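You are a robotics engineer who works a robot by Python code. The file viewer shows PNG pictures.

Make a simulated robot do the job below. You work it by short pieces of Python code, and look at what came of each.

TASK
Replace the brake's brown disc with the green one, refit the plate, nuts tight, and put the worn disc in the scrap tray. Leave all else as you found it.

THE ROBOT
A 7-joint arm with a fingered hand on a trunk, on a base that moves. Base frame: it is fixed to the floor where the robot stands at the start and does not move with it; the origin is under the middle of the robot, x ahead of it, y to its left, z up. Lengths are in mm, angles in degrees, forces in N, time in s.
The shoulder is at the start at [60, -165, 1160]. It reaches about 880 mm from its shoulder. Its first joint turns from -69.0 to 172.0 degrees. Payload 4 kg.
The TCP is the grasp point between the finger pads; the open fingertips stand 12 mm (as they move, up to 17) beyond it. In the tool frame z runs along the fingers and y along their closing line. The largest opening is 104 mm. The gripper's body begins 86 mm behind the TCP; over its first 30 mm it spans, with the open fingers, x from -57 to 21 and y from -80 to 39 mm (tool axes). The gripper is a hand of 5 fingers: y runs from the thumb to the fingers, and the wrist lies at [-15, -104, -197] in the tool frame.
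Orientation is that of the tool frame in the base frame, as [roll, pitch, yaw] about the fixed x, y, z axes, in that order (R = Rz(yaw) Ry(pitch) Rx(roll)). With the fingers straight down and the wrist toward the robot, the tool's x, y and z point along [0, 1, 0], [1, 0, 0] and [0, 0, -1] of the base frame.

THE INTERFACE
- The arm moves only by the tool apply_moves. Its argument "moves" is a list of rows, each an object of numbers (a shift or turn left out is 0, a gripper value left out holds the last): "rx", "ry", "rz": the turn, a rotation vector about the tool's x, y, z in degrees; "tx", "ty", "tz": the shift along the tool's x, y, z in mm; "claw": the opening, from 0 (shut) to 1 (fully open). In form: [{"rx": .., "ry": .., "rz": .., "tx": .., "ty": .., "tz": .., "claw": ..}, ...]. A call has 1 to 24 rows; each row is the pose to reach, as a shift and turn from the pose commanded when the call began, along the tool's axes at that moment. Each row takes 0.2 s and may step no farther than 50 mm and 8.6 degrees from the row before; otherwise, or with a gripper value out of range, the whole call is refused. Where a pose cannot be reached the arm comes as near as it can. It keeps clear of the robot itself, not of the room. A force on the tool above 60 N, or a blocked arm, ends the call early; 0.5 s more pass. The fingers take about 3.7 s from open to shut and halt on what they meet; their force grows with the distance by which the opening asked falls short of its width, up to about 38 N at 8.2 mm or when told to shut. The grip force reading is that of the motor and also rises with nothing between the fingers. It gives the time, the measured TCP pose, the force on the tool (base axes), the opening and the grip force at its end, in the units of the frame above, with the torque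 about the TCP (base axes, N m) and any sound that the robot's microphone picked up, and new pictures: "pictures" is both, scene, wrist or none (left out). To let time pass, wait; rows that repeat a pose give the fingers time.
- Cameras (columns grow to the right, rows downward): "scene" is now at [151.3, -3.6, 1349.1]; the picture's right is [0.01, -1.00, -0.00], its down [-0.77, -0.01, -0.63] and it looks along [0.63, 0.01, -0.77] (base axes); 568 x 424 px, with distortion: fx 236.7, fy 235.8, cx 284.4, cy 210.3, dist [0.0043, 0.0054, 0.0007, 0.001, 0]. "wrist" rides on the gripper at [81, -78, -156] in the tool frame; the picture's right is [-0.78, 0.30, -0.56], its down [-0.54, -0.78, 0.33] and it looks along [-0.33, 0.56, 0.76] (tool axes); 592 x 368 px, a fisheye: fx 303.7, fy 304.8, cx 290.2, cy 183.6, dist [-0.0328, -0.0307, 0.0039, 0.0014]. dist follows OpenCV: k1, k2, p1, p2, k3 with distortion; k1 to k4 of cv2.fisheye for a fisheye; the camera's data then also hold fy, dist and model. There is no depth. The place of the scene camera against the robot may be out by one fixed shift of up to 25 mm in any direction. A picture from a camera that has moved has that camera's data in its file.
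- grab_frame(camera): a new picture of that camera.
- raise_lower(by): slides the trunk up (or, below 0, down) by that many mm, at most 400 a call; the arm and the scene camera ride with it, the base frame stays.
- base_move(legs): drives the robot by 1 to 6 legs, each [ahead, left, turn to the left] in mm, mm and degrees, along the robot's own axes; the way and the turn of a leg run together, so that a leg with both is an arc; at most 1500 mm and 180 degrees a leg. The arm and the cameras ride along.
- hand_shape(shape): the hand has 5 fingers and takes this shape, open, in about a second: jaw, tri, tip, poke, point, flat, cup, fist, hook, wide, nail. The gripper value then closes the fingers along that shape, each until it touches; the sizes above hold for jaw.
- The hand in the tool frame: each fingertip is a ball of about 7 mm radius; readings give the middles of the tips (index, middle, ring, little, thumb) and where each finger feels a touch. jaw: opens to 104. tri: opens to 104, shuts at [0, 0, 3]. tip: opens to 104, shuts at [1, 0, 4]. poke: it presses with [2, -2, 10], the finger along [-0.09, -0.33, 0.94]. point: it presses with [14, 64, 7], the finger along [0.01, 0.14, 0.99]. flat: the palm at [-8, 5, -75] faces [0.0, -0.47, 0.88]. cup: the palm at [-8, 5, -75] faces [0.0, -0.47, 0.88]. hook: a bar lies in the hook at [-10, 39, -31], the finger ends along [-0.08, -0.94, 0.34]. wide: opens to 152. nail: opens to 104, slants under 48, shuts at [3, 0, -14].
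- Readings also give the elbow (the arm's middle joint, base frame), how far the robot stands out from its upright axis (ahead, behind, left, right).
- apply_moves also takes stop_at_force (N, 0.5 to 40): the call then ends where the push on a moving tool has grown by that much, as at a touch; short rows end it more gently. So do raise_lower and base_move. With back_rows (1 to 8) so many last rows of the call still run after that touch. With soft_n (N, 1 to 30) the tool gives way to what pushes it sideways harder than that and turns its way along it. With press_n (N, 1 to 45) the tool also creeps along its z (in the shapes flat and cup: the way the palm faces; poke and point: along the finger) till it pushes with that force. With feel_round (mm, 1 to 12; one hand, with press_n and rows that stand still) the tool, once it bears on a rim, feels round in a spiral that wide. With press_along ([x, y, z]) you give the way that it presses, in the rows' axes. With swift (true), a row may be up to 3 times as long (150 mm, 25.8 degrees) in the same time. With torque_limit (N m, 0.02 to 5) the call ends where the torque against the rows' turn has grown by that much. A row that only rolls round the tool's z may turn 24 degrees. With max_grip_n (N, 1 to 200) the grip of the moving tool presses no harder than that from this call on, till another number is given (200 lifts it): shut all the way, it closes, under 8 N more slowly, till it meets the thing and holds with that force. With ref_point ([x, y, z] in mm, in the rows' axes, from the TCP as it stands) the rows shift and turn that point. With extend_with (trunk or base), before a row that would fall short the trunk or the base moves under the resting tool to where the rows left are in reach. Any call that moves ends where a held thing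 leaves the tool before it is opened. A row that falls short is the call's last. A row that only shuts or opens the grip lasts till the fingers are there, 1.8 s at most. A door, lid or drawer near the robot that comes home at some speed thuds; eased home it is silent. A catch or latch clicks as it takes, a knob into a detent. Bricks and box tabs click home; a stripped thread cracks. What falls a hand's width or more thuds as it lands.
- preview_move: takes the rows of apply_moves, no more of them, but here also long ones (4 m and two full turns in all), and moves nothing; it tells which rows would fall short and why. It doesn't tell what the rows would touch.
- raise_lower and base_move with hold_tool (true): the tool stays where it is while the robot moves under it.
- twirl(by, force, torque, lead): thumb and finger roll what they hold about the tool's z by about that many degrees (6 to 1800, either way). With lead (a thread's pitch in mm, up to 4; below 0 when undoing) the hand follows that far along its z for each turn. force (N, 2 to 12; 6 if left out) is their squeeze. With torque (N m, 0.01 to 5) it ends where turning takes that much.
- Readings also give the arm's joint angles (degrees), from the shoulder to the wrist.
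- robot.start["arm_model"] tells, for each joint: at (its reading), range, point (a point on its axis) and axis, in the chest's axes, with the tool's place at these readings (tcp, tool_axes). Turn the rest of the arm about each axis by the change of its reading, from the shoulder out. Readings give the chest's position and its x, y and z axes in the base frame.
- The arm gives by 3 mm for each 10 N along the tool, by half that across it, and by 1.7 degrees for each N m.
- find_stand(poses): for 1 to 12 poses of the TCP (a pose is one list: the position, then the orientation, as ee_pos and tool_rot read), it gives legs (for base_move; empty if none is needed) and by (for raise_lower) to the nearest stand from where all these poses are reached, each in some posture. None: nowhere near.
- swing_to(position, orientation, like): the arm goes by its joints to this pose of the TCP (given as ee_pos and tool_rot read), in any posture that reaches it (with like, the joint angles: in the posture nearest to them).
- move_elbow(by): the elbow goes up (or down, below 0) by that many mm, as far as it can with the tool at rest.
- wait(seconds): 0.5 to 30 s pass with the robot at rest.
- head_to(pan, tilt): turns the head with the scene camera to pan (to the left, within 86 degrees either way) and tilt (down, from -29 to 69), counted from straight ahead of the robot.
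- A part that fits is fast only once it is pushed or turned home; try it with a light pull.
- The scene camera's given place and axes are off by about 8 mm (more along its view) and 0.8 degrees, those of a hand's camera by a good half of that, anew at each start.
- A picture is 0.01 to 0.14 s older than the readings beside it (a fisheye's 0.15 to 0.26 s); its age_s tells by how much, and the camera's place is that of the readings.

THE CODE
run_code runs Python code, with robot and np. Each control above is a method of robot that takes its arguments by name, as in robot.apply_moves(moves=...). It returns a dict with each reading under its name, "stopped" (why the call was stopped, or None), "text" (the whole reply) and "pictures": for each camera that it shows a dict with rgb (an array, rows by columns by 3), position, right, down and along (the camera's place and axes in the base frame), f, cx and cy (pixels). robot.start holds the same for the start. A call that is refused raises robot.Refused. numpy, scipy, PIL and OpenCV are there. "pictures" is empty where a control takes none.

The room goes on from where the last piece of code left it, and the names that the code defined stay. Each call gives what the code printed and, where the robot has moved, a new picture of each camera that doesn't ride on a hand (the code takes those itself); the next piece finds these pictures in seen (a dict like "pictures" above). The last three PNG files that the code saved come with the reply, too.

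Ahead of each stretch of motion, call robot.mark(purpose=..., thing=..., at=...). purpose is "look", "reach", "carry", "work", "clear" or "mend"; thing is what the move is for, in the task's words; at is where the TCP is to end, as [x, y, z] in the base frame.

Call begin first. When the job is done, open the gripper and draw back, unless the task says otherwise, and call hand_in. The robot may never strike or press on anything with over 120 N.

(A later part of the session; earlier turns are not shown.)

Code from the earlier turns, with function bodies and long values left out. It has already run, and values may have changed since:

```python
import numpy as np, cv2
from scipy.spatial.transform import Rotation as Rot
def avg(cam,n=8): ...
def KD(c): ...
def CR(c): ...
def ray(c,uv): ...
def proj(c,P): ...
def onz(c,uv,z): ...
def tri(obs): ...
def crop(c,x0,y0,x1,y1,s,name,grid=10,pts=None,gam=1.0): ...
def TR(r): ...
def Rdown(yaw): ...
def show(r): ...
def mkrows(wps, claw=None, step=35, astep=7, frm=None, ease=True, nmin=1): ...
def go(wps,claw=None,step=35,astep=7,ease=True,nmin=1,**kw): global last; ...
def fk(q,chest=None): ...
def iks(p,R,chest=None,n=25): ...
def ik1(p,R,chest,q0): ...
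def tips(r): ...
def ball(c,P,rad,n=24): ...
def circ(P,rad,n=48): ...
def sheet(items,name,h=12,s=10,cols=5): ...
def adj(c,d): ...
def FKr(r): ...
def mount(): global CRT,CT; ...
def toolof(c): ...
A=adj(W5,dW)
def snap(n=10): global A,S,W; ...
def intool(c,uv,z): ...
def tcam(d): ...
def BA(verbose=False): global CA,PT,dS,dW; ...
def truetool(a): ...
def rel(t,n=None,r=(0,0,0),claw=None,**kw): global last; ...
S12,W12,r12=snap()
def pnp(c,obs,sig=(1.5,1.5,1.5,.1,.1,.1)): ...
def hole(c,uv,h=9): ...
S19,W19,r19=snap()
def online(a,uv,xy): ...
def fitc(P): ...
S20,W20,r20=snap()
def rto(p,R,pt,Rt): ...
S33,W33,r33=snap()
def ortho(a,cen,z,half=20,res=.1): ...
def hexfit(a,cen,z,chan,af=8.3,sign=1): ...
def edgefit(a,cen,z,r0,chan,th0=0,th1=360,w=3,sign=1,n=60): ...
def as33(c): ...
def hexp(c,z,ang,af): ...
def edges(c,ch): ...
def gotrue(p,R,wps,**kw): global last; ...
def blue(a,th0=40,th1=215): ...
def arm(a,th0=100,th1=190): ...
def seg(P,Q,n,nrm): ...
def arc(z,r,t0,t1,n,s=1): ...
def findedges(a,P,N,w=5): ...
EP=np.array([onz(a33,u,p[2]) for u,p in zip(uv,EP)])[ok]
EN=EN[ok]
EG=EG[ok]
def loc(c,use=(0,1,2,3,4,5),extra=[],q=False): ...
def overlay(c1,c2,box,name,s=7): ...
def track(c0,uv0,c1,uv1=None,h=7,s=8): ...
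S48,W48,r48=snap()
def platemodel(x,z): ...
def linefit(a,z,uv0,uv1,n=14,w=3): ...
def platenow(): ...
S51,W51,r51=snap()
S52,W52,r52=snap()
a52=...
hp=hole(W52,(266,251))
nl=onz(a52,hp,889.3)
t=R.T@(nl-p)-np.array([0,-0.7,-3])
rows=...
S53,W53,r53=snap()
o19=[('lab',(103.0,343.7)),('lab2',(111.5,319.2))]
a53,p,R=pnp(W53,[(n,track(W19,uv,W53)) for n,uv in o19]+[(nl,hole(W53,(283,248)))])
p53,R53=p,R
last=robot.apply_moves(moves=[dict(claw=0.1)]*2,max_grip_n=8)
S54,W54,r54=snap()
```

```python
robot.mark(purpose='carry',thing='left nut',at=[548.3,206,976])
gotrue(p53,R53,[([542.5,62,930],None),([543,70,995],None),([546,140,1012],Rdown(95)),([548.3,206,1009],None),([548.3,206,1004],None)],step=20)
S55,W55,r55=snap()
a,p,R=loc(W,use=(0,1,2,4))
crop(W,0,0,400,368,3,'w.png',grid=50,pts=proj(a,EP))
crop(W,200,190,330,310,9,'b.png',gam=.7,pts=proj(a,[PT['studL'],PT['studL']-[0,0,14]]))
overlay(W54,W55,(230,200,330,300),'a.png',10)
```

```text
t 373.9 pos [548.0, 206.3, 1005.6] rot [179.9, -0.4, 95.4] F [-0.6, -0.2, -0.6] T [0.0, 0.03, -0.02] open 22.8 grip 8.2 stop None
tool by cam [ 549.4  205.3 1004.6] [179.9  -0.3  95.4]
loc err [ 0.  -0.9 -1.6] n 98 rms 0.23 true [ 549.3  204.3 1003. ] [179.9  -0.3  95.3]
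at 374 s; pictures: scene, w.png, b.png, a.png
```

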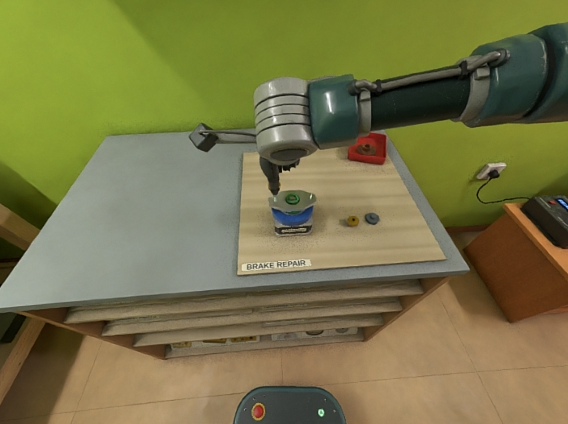

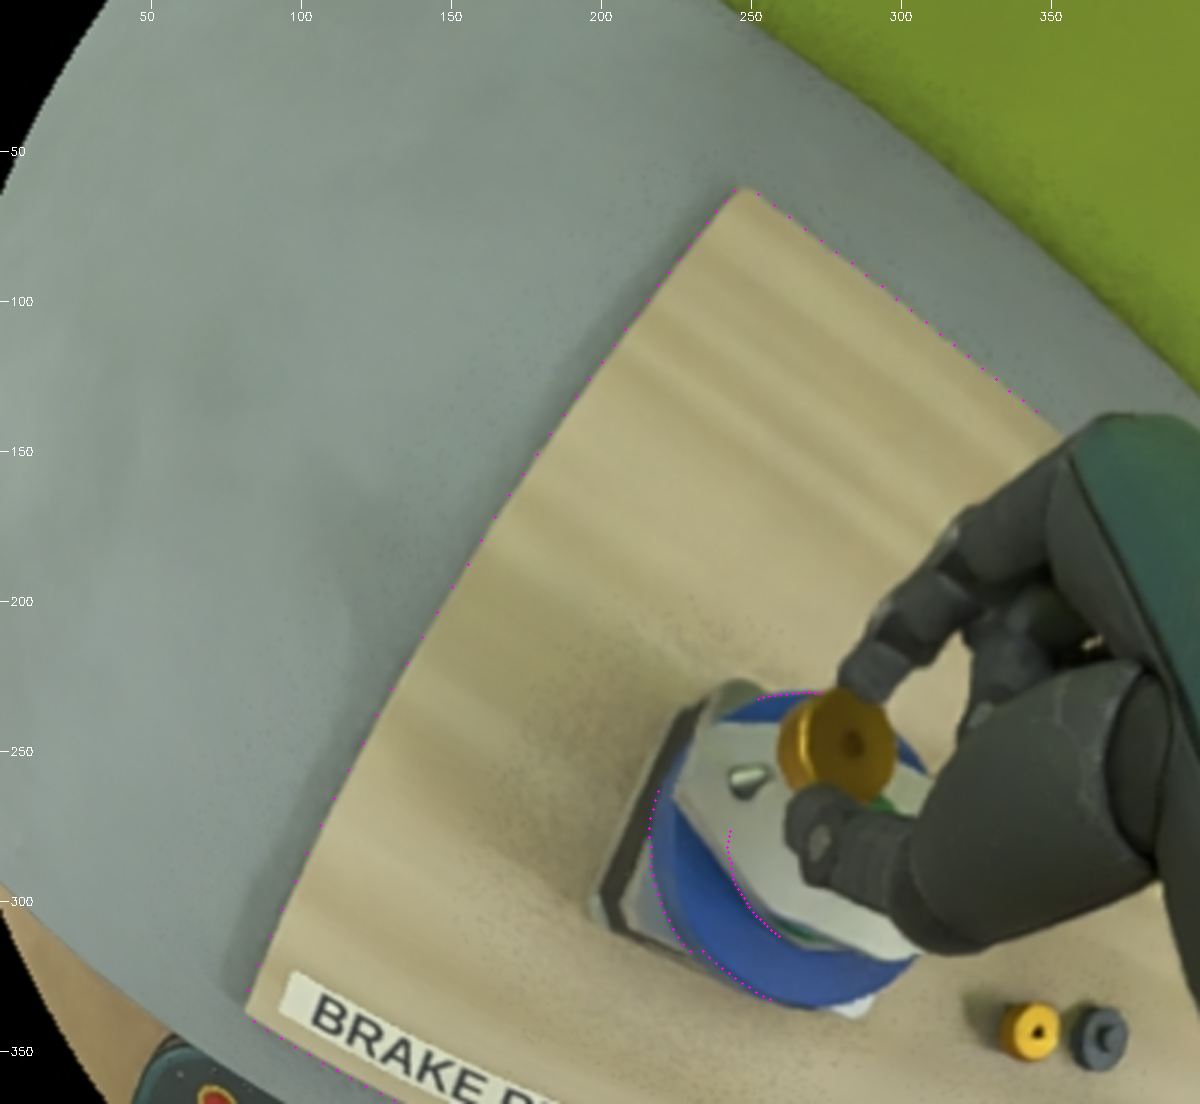

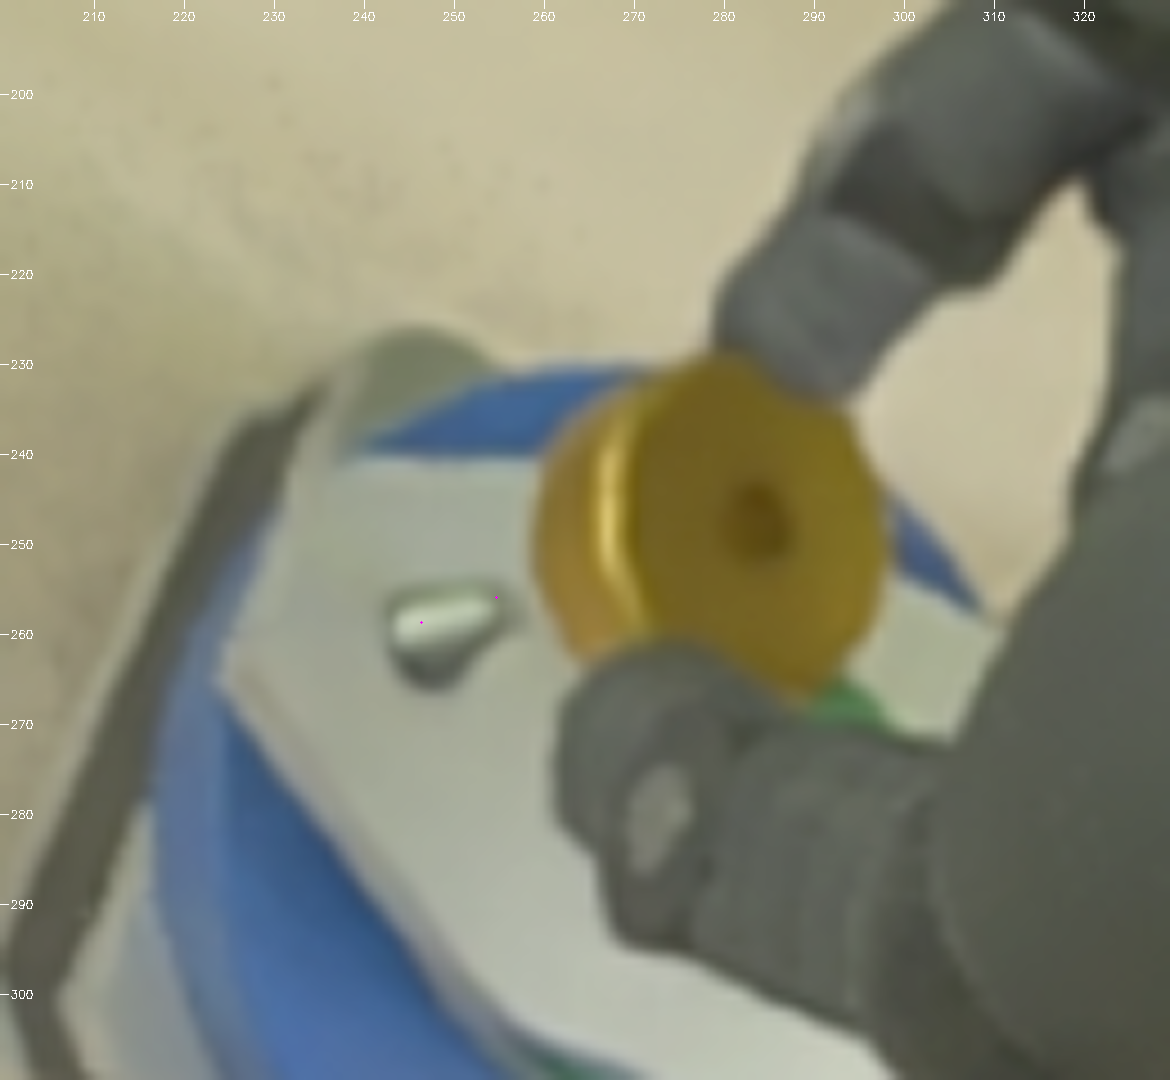

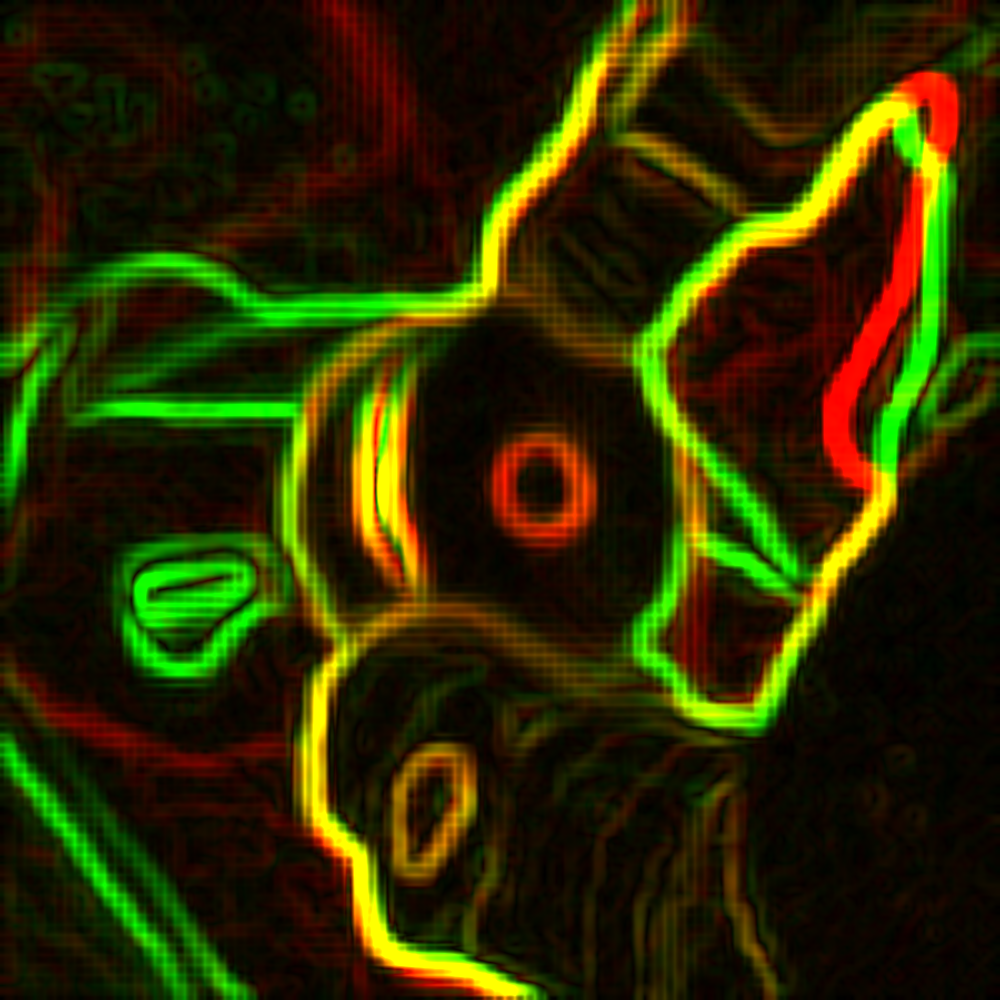

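```python
sl=onz(a,(255.3,257.5),969.4);print(sl,onz(a,(247.3,260.7),955.5))
for c,uv in ((W33,(238.2,212.8)),(W51,(246,208)),(W20,(218.7,226.4))): print(onz(loc(c,use=(0,1,2,4),q=True)[0],uv,969.4))
nt=intool(W55,(283.5,248),-1.9);nax=R53.T@[0,0,-1.];nb=nt+16.6*nax;print(nt,nb,p+R@nb)
sl=np.array([546.9,205.1,969.4])
d=sl+[0,0,3.5]-(p+R@nb);print(d)
rel(R.T@d,n=4,r=np.degrees(Rot.from_matrix(R.T@Rdown(95.3)).as_rotvec())*np.array([1,1,0]),stop_at_force=2)
S56,W56,r56=snap();a,p,R=loc(W,use=(0,1,2,4));print(p+R@nb)
crop(W,200,190,330,310,9,'b.png',gam=.7,pts=proj(a,[sl,sl-[0,0,14]]))
```

```text
[546.8 204.9 969.4] [546.5 204.5 955.5]
[547.4 205.9 969.4]
[547.1 205.  969.4]
[547.4 205.5 969.4]
[-0.4 -0.9 -1.9] [-0.4 -0.9 14.7] [548.4 203.9 988.3]
[ -1.5   1.2 -15.4]
t 375.0 pos [546.4, 206.1, 988.4] rot [-179.9, 0.1, 95.3] F [-0.3, -0.1, -0.8] T [0.0, -0.03, 0.0] open 22.8 grip 8.1 stop None
tool by cam [546.7 205.8 987.2] [-179.9    0.1   95.3]
loc err [ 0.1 -0.   3.3] n 98 rms 0.2 true [547.2 205.8 990.7] [179.9   0.1  95.3]
[546.3 205.3 976. ]
at 375 s; pictures: scene, b.png
```

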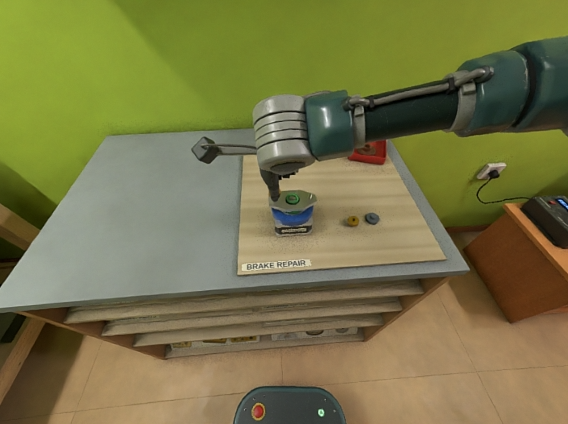

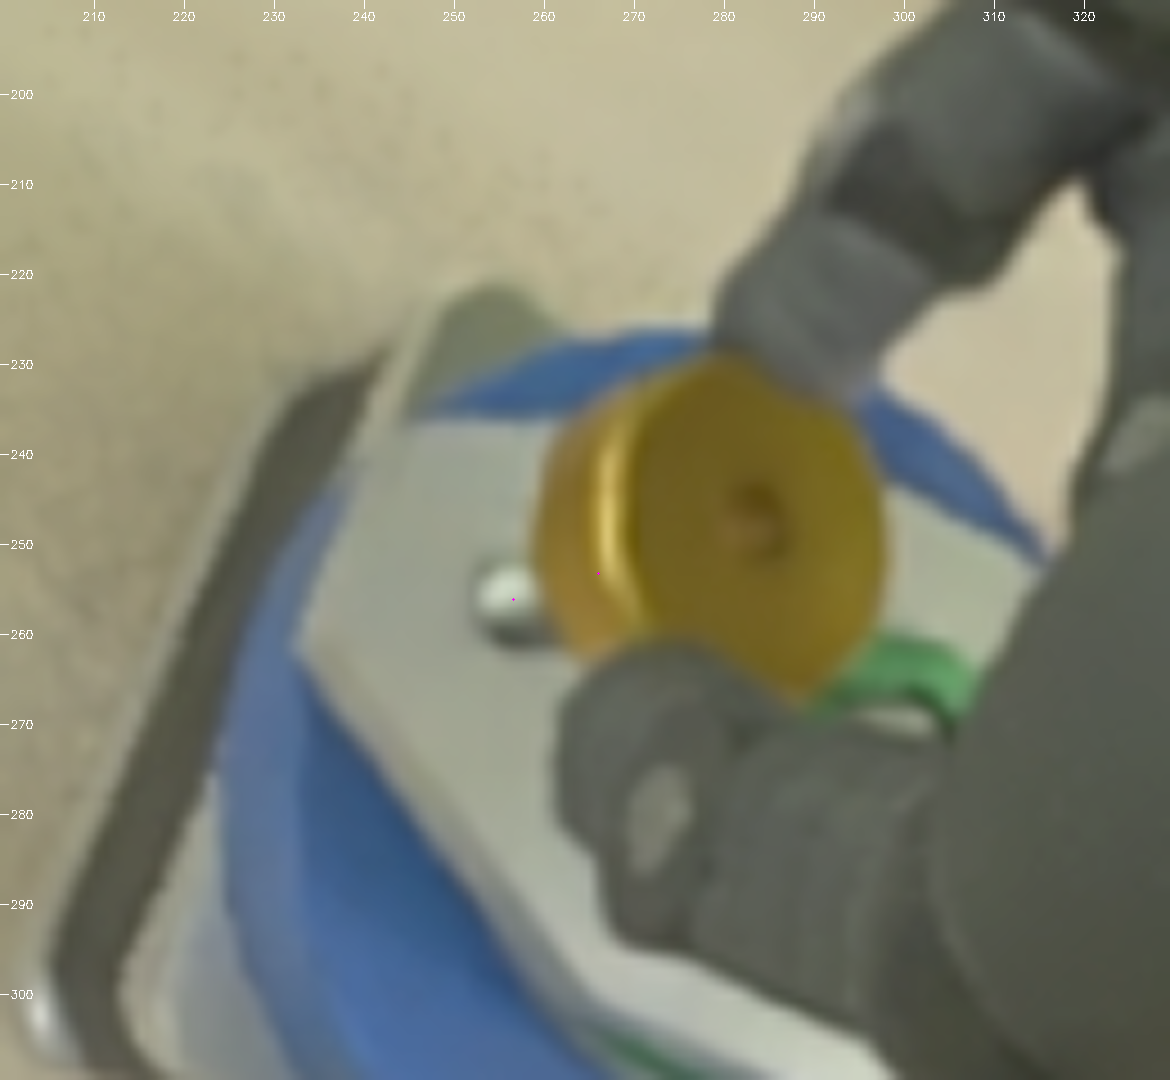

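```python
last=robot.apply_moves(moves=[dict(tz=z,ty=0.6,tx=-0.2) for z in (1.5,3,4,5,6,7,8,9.5,11,12,13,14,15,16,17,18,19)],stop_at_force=2.2);print(last['text'])
S57,W57,r57=snap();a,p,R=loc(W,use=(0,1,2,4));print(p+R@nb)
crop(W,200,190,330,310,9,'b.png',gam=.7,pts=proj(a,[sl,sl-[0,0,14],sl+[0,0,8]]))
overlay(W56,W57,(230,200,330,300),'a.png',10)
```

```text
time_s: 378.1
ee_pos: [547.1, 206.8, 977.0]
tool_rot: [-180.0, 0.2, 95.4]
contact_force: [1.3, -0.1, -1.3]
wrist_torque: [-0.02, 0.0, 0.0]
opening: 22.5
grasp_force: 7.8
shape: tip
fingertips: [[1.3, 17.0, 3.9], [-8.0, -2.2, -57.9], [-24.1, -4.6, -65.1], [-38.1, -5.7, -70.5], [-0.6, -18.2, 2.3]]
touch: [[2.1, 12.5, 4.3], -, -, -, [0.2, -13.5, 1.8]]
joint angles: [108.0, 25.6, -106.9, 117.3, 62.1, -73.7, 93.1]
elbow: [409.9, -121.1, 1256.0]
joints allow a turn about the tool's z of: [130.0, -230.0]
trunk travel left (down, up): [-657.0, 253.0]
robot x, y, heading: [49.1, 172.5, -0.3]
stands out: [542.0, 240.0, 240.0, 365.0]
chest position: [52.8, 168.1, 1162.0]
chest axes: [[1.0, -0.0022, -0.0029], [0.0022, 1.0, 0.0014], [0.0028, -0.0015, 1.0]]
head pan, tilt: [0.8, 50.5]
stopped in row 13: the force on the tool changed by as much as was asked; the commanded pose now lies on the row's line, as far along as the tool got
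tool by cam [547.7 205.3 975.6] [180.    0.2  95.3]
loc err [-0.1  0.2 -0.9] n 96 rms 0.25 true [547.6 205.7 974.6] [-180.     0.2   95.4]
[546.6 205.2 959.9]
at 378 s; pictures: scene, b.png, a.png
```

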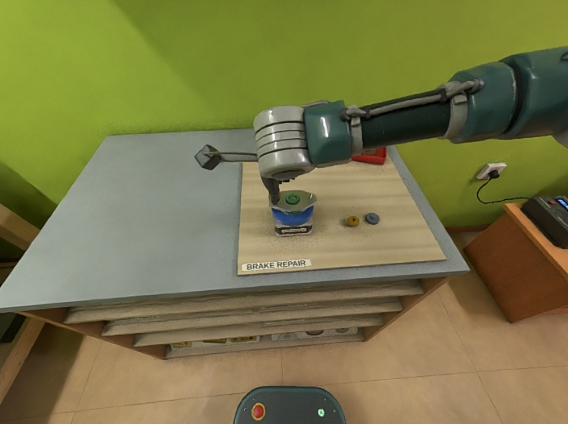

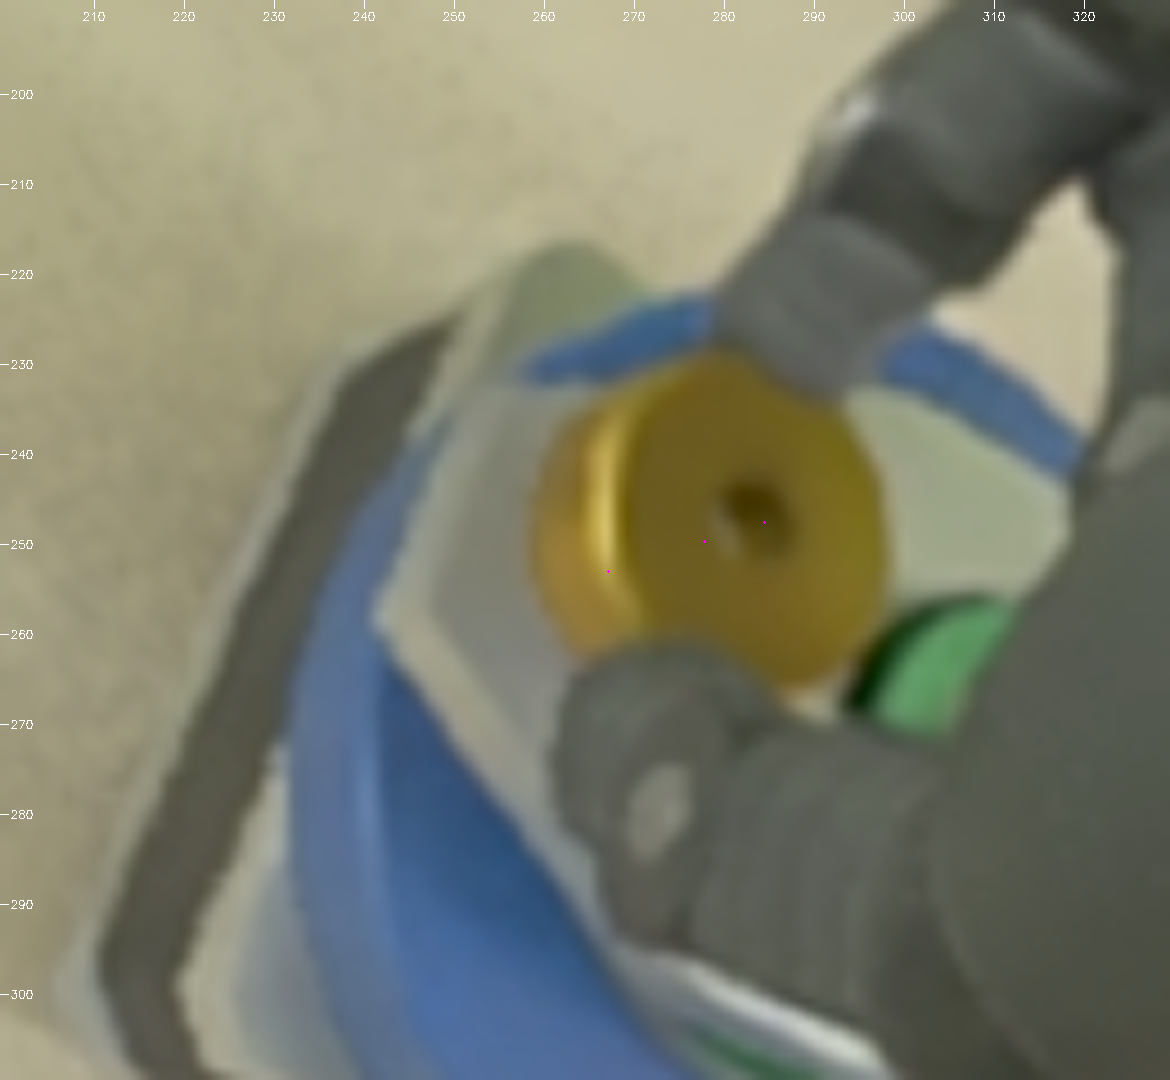

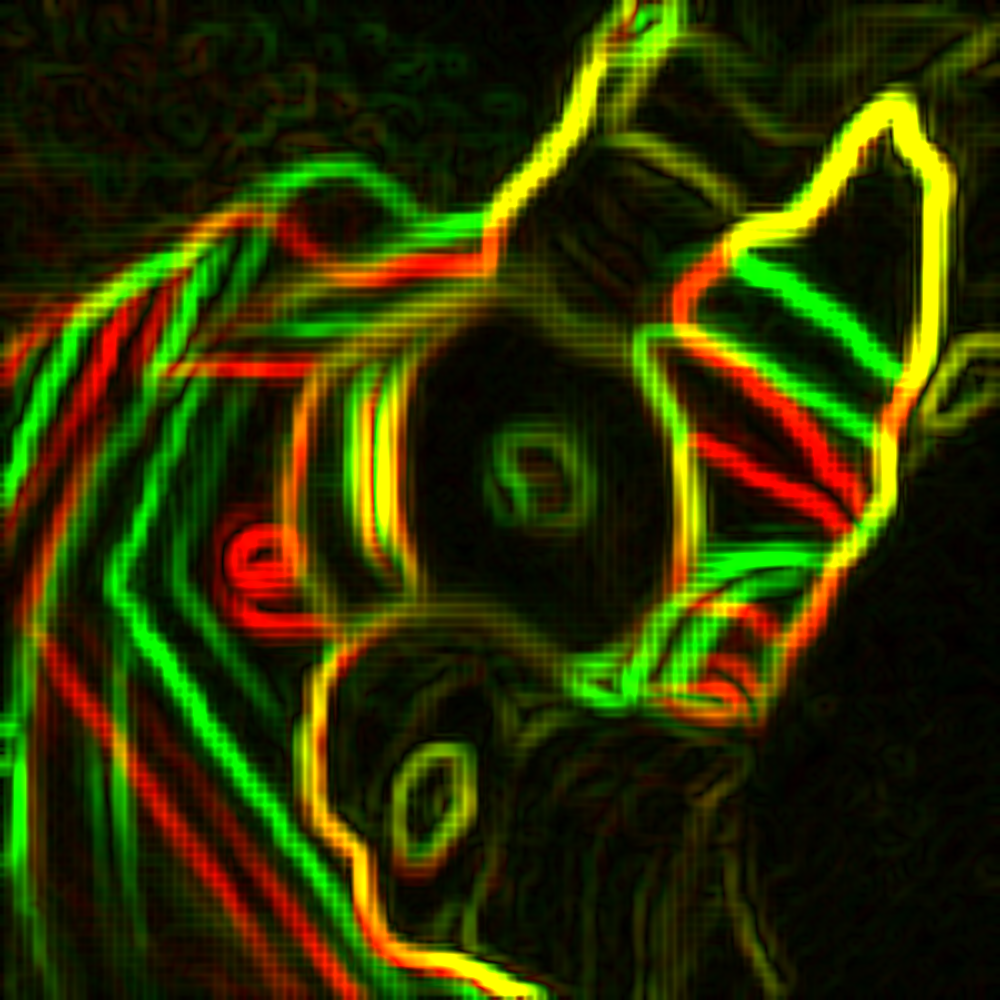

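```python
robot.mark(purpose='work',thing='left nut',at=[547.5,206,971])
last=robot.twirl(by=1800,force=7,torque=0.12,lead=1.1);print(last['text'])
S58,W58,r58=snap()
crop(W,200,190,330,310,9,'b.png',gam=.7,pts=[(283.2,248)])
```

```text
time_s: 449.1
ee_pos: [548.0, 207.5, 972.4]
tool_rot: [-179.4, 0.1, 71.7]
contact_force: [0.6, -0.3, 0.1]
mean force: [0.24, -0.15, -0.45]
wrist_torque: [0.02, 0.01, -0.03]
opening: 29.8
grasp_force: 0.0
shape: tip
fingertips: [[0.9, 22.7, 4.5], [-9.2, -4.3, -49.4], [-25.2, -6.8, -56.6], [-36.7, -6.8, -64.9], [0.6, -22.9, 2.7]]
joint angles: [101.9, 19.1, -100.6, 112.4, 63.7, -93.2, 111.9]
elbow: [428.4, -88.8, 1227.3]
trunk travel left (down, up): [-657.0, 253.0]
robot x, y, heading: [49.1, 172.5, -0.3]
stands out: [547.0, 240.0, 240.0, 321.0]
chest position: [52.7, 168.2, 1162.0]
chest axes: [[1.0, -0.0023, -0.0028], [0.0023, 1.0, 0.0013], [0.0028, -0.0014, 1.0]]
head pan, tilt: [0.8, 50.5]
fingers rolled: 1233.0
strokes: 29
stopped: the twist at the wrist rose to the torque asked for
tool by cam [547.3 206.8 972.4] [-179.6    0.1   71.6]
at 449 s; pictures: scene, b.png
```

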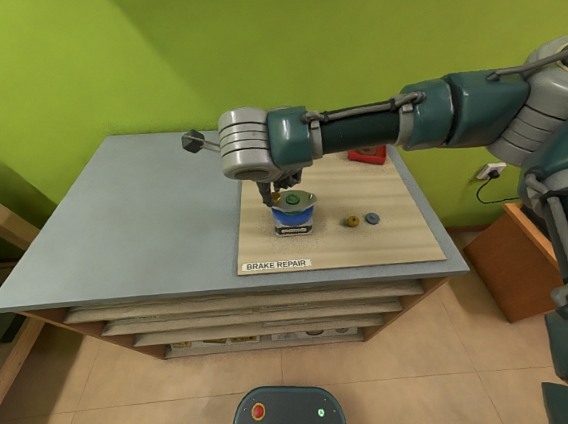

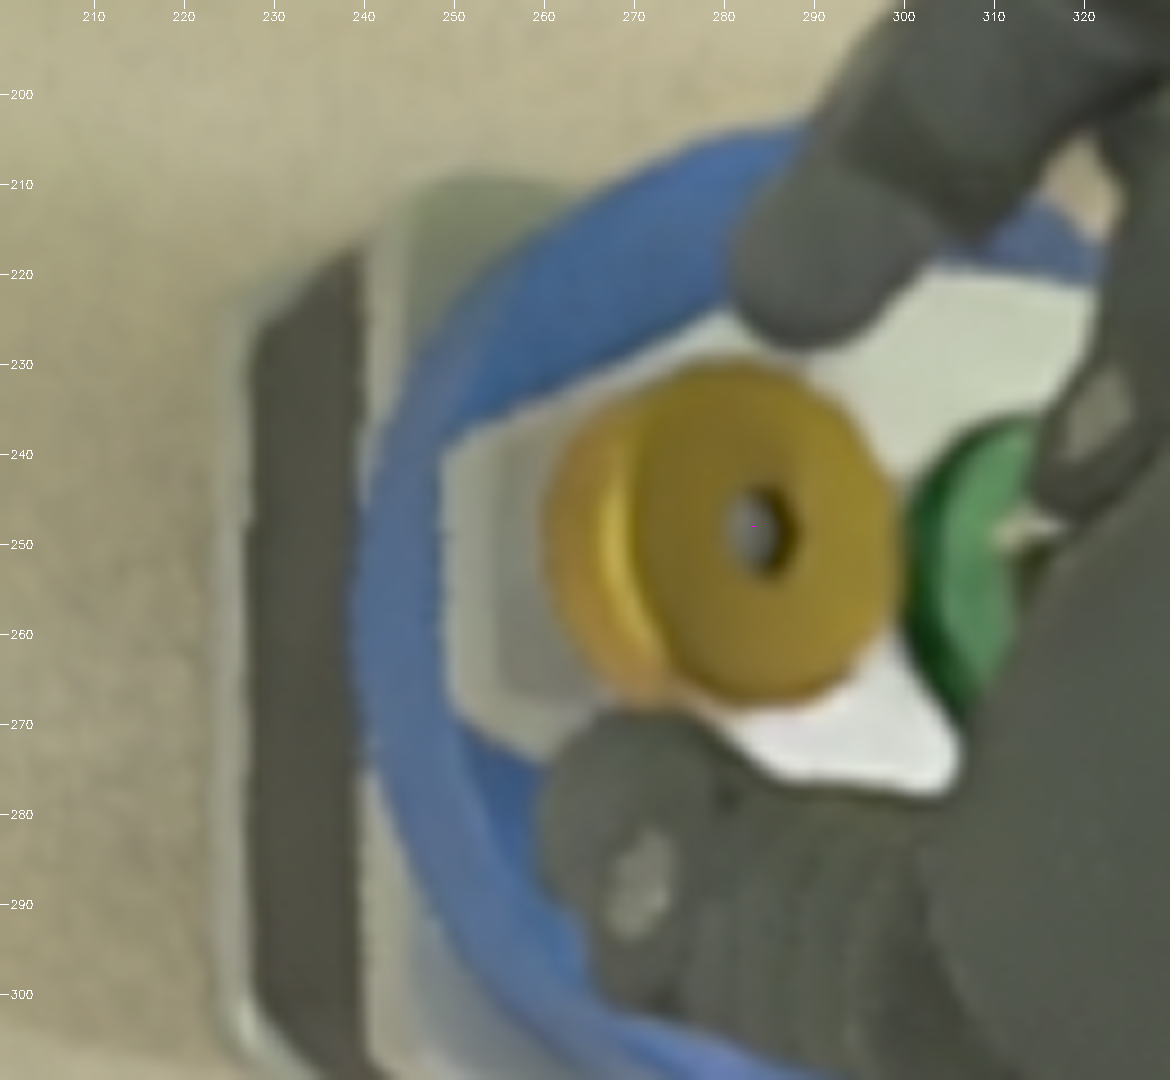

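```python
a,p,R=loc(W58,use=(0,1,2,4));print('nut top',online(a,hole(W58,(284,248)),sl))
a12,_,_=loc(W12,use=(0,1,2,4));print('orig nut top',online(a12,hole(W12,(288,247)),sl))
last=robot.apply_moves(moves=[dict(claw=0.1)]*2,max_grip_n=32);show(last)
last=robot.apply_moves(moves=[dict(rz=3*k) for k in range(1,21)],torque_limit=0.45);print(last['text'])
S59,W59,r59=snap()
crop(W,200,190,330,310,9,'b.png',gam=.7,pts=[(283.2,248)])
```

```text
loc err [ 2.   0.1 -2.8] n 87 rms 0.3 true [549.5 207.1 969.6] [-179.6    0.    71.7]
nut top [548.6 205.8 970.2]
loc err [ 4.2 -1.8 -2.4] n 80 rms 0.47 true [553.3 207.2 964.6] [-179.7    0.2   60.1]
orig nut top [552.1 206.2 969.3]
t 450.6 pos [548.3, 207.6, 972.7] rot [-179.5, 0.1, 71.7] F [-0.8, 3.2, 0.0] T [0.05, -0.02, 0.0] open 18.5 grip 32.8 stop None
time_s: 456.6
ee_pos: [555.1, 208.4, 977.2]
tool_rot: [-179.9, -0.5, 11.6]
contact_force: [13.6, 0.9, 9.6]
wrist_torque: [0.08, -0.02, 0.23]
opening: 14.8
grasp_force: 24.9
shape: tip
fingertips: [[3.6, 10.2, 1.6], [-9.5, -1.7, -58.6], [-24.4, -4.6, -64.9], [-36.8, -5.6, -70.8], [-9.7, -10.5, 0.4]]
touch: [[-1.4, 10.0, 8.5], -, -, -, [-12.0, -10.4, 7.9]]
joint angles: [110.1, 2.0, -111.6, 88.0, 97.2, -105.2, 157.4]
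elbow: [429.8, 10.0, 1269.7]
joints allow a turn about the tool's z of: [40.0, -310.0]
trunk travel left (down, up): [-657.0, 253.0]
robot x, y, heading: [49.2, 172.5, -0.3]
stands out: [536.0, 240.0, 240.0, 240.0]
chest position: [53.6, 169.8, 1161.4]
chest axes: [[1.0, -0.0023, -0.0045], [0.0023, 1.0, 0.0004], [0.0045, -0.0005, 1.0]]
head pan, tilt: [0.8, 50.5]
tool by cam [555.7 207.6 977.1] [-179.8   -0.4   11.5]
at 457 s; pictures: scene, b.png
```

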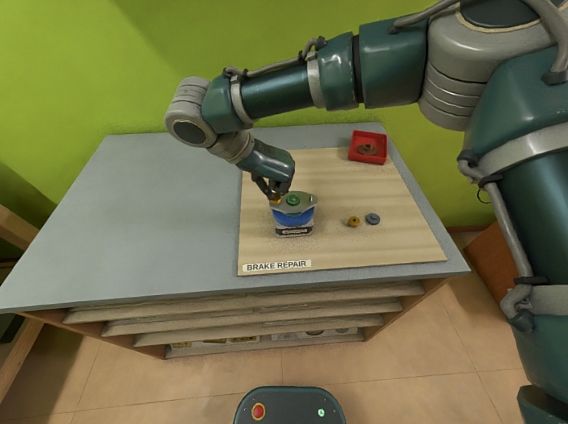

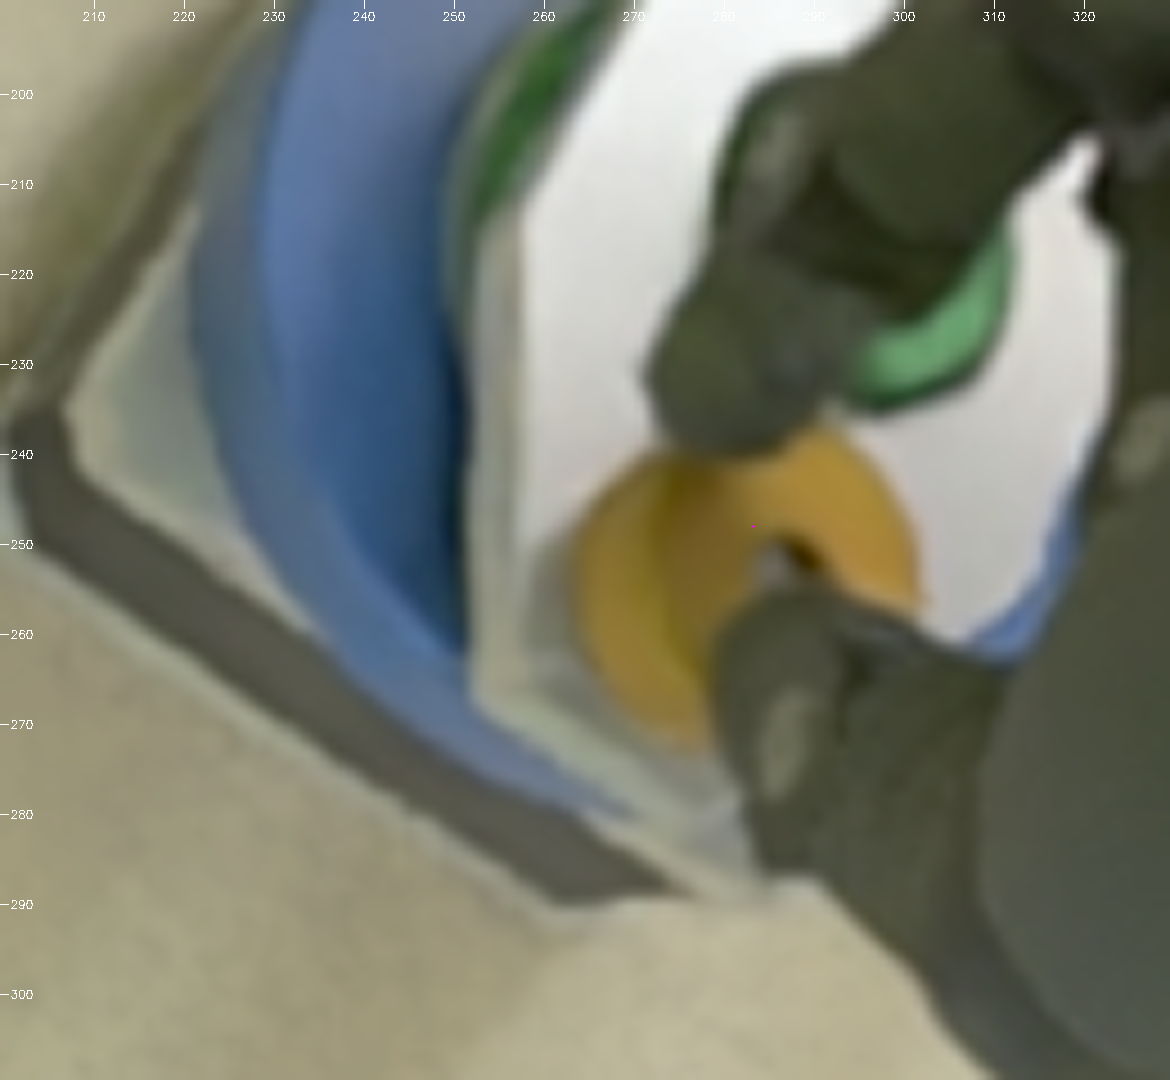

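```python
robot.mark(purpose='mend',thing='left nut',at=[547.5,206,970])
rows=[dict(tz=-5),dict(tz=-8,claw=0.36)]+[dict(tz=-8,claw=0.36,rz=-a) for a in (0,8,24,42,60,76,84)]
last=robot.apply_moves(moves=rows,max_grip_n=200);print(last['text'])
S60,W60,r60=snap()
a,p,R=loc(W,use=(0,1,2,4));hp=hole(W,(277,250));print(hp,'nut top',online(a,hp,sl))
crop(W,200,190,330,310,9,'b.png',gam=.7,pts=[(283.2,248)])
overlay(S48,S60,(230,160,400,280),'a.png',7)
```

```text
time_s: 459.0
ee_pos: [547.9, 208.6, 980.9]
tool_rot: [-179.7, 0.2, 95.7]
contact_force: [0.1, 0.8, -0.4]
wrist_torque: [-0.01, -0.02, 0.03]
opening: 38.8
grasp_force: 0.0
shape: tip
fingertips: [[0.0, 26.2, 2.9], [-9.0, -3.7, -47.0], [-24.6, -6.7, -56.0], [-37.0, -7.6, -61.7], [0.2, -26.7, 2.3]]
joint angles: [114.8, 23.3, -113.3, 116.8, 65.9, -67.7, 95.1]
elbow: [403.2, -112.4, 1286.8]
joints allow a turn about the tool's z of: [130.0, -230.0]
trunk travel left (down, up): [-657.0, 253.0]
robot x, y, heading: [49.2, 172.5, -0.3]
stands out: [547.0, 240.0, 240.0, 355.0]
chest position: [53.0, 168.3, 1163.0]
chest axes: [[1.0, -0.0023, -0.0026], [0.0023, 1.0, 0.0017], [0.0026, -0.0017, 1.0]]
head pan, tilt: [0.8, 50.5]
tool by cam [547.3 208.1 982.3] [-179.6    0.2   95.7]
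loc err [ 1.3 -0.7 -3.8] n 96 rms 0.63 true [548.4 207.  978.5] [-179.7    0.1   95.3]
[276.1 253.6] nut top [546.5 204.6 969.5]
at 459 s; pictures: scene, b.png, a.png
```

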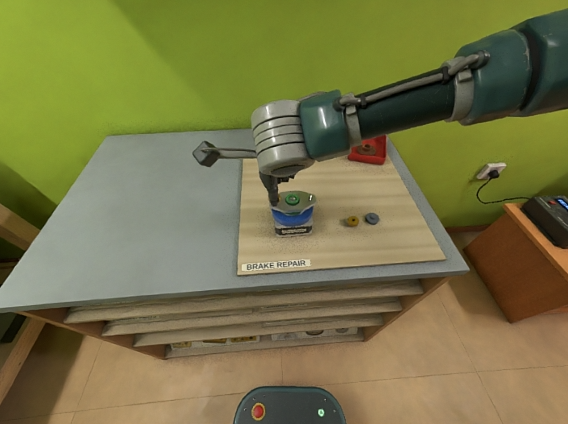

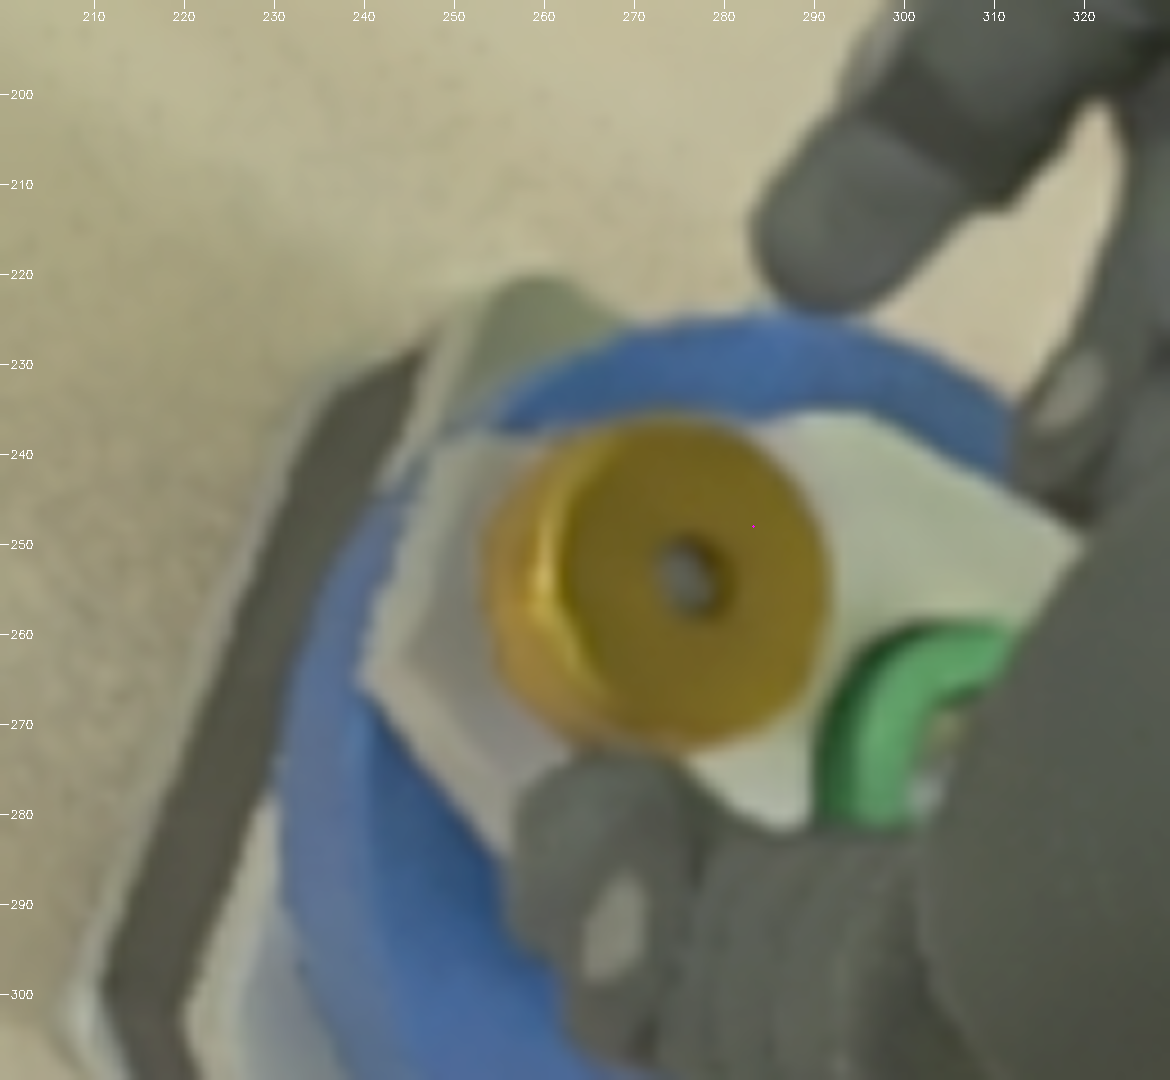

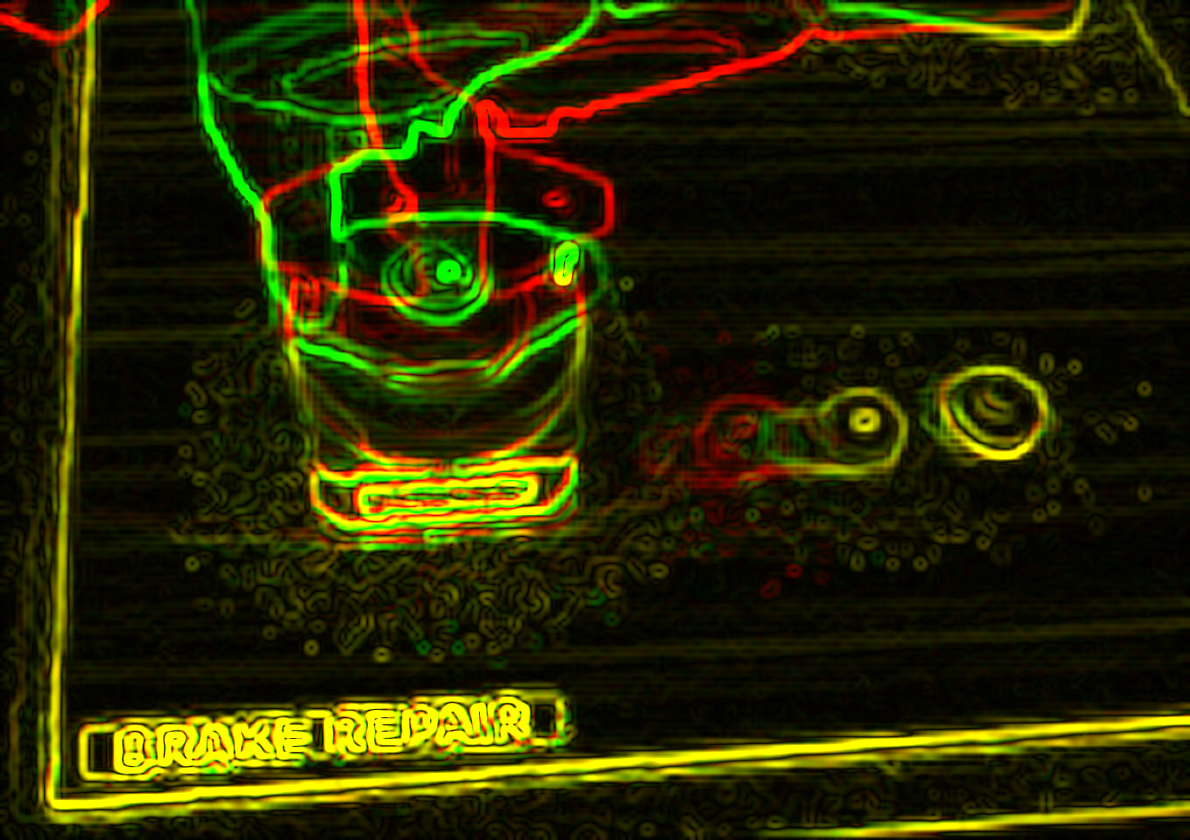

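```python
am,pm,Rm=loc(W60,use=(0,1,2));a57,p57,R57=loc(W57,use=(0,1,2))
for nm,a_,c_ in (('57',a57,W57),('60',am,W60)):
    m=EG==4;uv,n,ok=findedges(a_,EP[m],EN[m],5);d=((uv-proj(a_,EP[m]))*n).sum(1);print(nm,d)
print(online(am,hp,sl),onz(am,hp,971.5))
o=[ortho(a_,PT['hub'],955.5,70,.15) for a_ in (a57,am)]
overlay({'rgb':o[0]},{'rgb':o[1]},(0,0,930,930),'a.png',1)
o=[ortho(a_,PT['hub'],900,80,.17) for a_ in (a57,am)]
overlay({'rgb':o[0]},{'rgb':o[1]},(0,0,930,930),'b.png',1)
```

```text
loc err [ 3.  -1.7 -3. ] n 66 rms 0.72 true [549.9 206.  979.2] [-179.6    0.2   95.4]
loc err [-0.2  0.3 -1. ] n 66 rms 0.18 true [547.5 205.7 974.5] [-180.     0.2   95.4]
57 [ 0.4  0.4  0.5  0.3  0.3 -0.4  0.1 -0.2 -0.2 -0.1 -0.1 -0.1 -0.   0.3
  0.5  0.5  0.7  0.5  0.9 -1.4 -1.2 -1.1 -0.8 -0.3  0.1  0.4  0.4  0.2
 -0.2 -0.1]
60 [-1.7 -1.5 -1.8 -2.2 -2.  -2.4 -2.2 -2.4 -2.4 -2.4 -2.8 -2.2 -2.5 -2.8
 -2.5 -2.4 -2.3 -2.4 -2.   1.8 -3.6 -3.2 -2.7 -2.5 -2.3 -2.  -2.  -2.
 -1.8 -1.6]
[546.6 204.8 972.9] [547.3 204.2 971.5]
at 459 s; pictures: a.png, b.png
```

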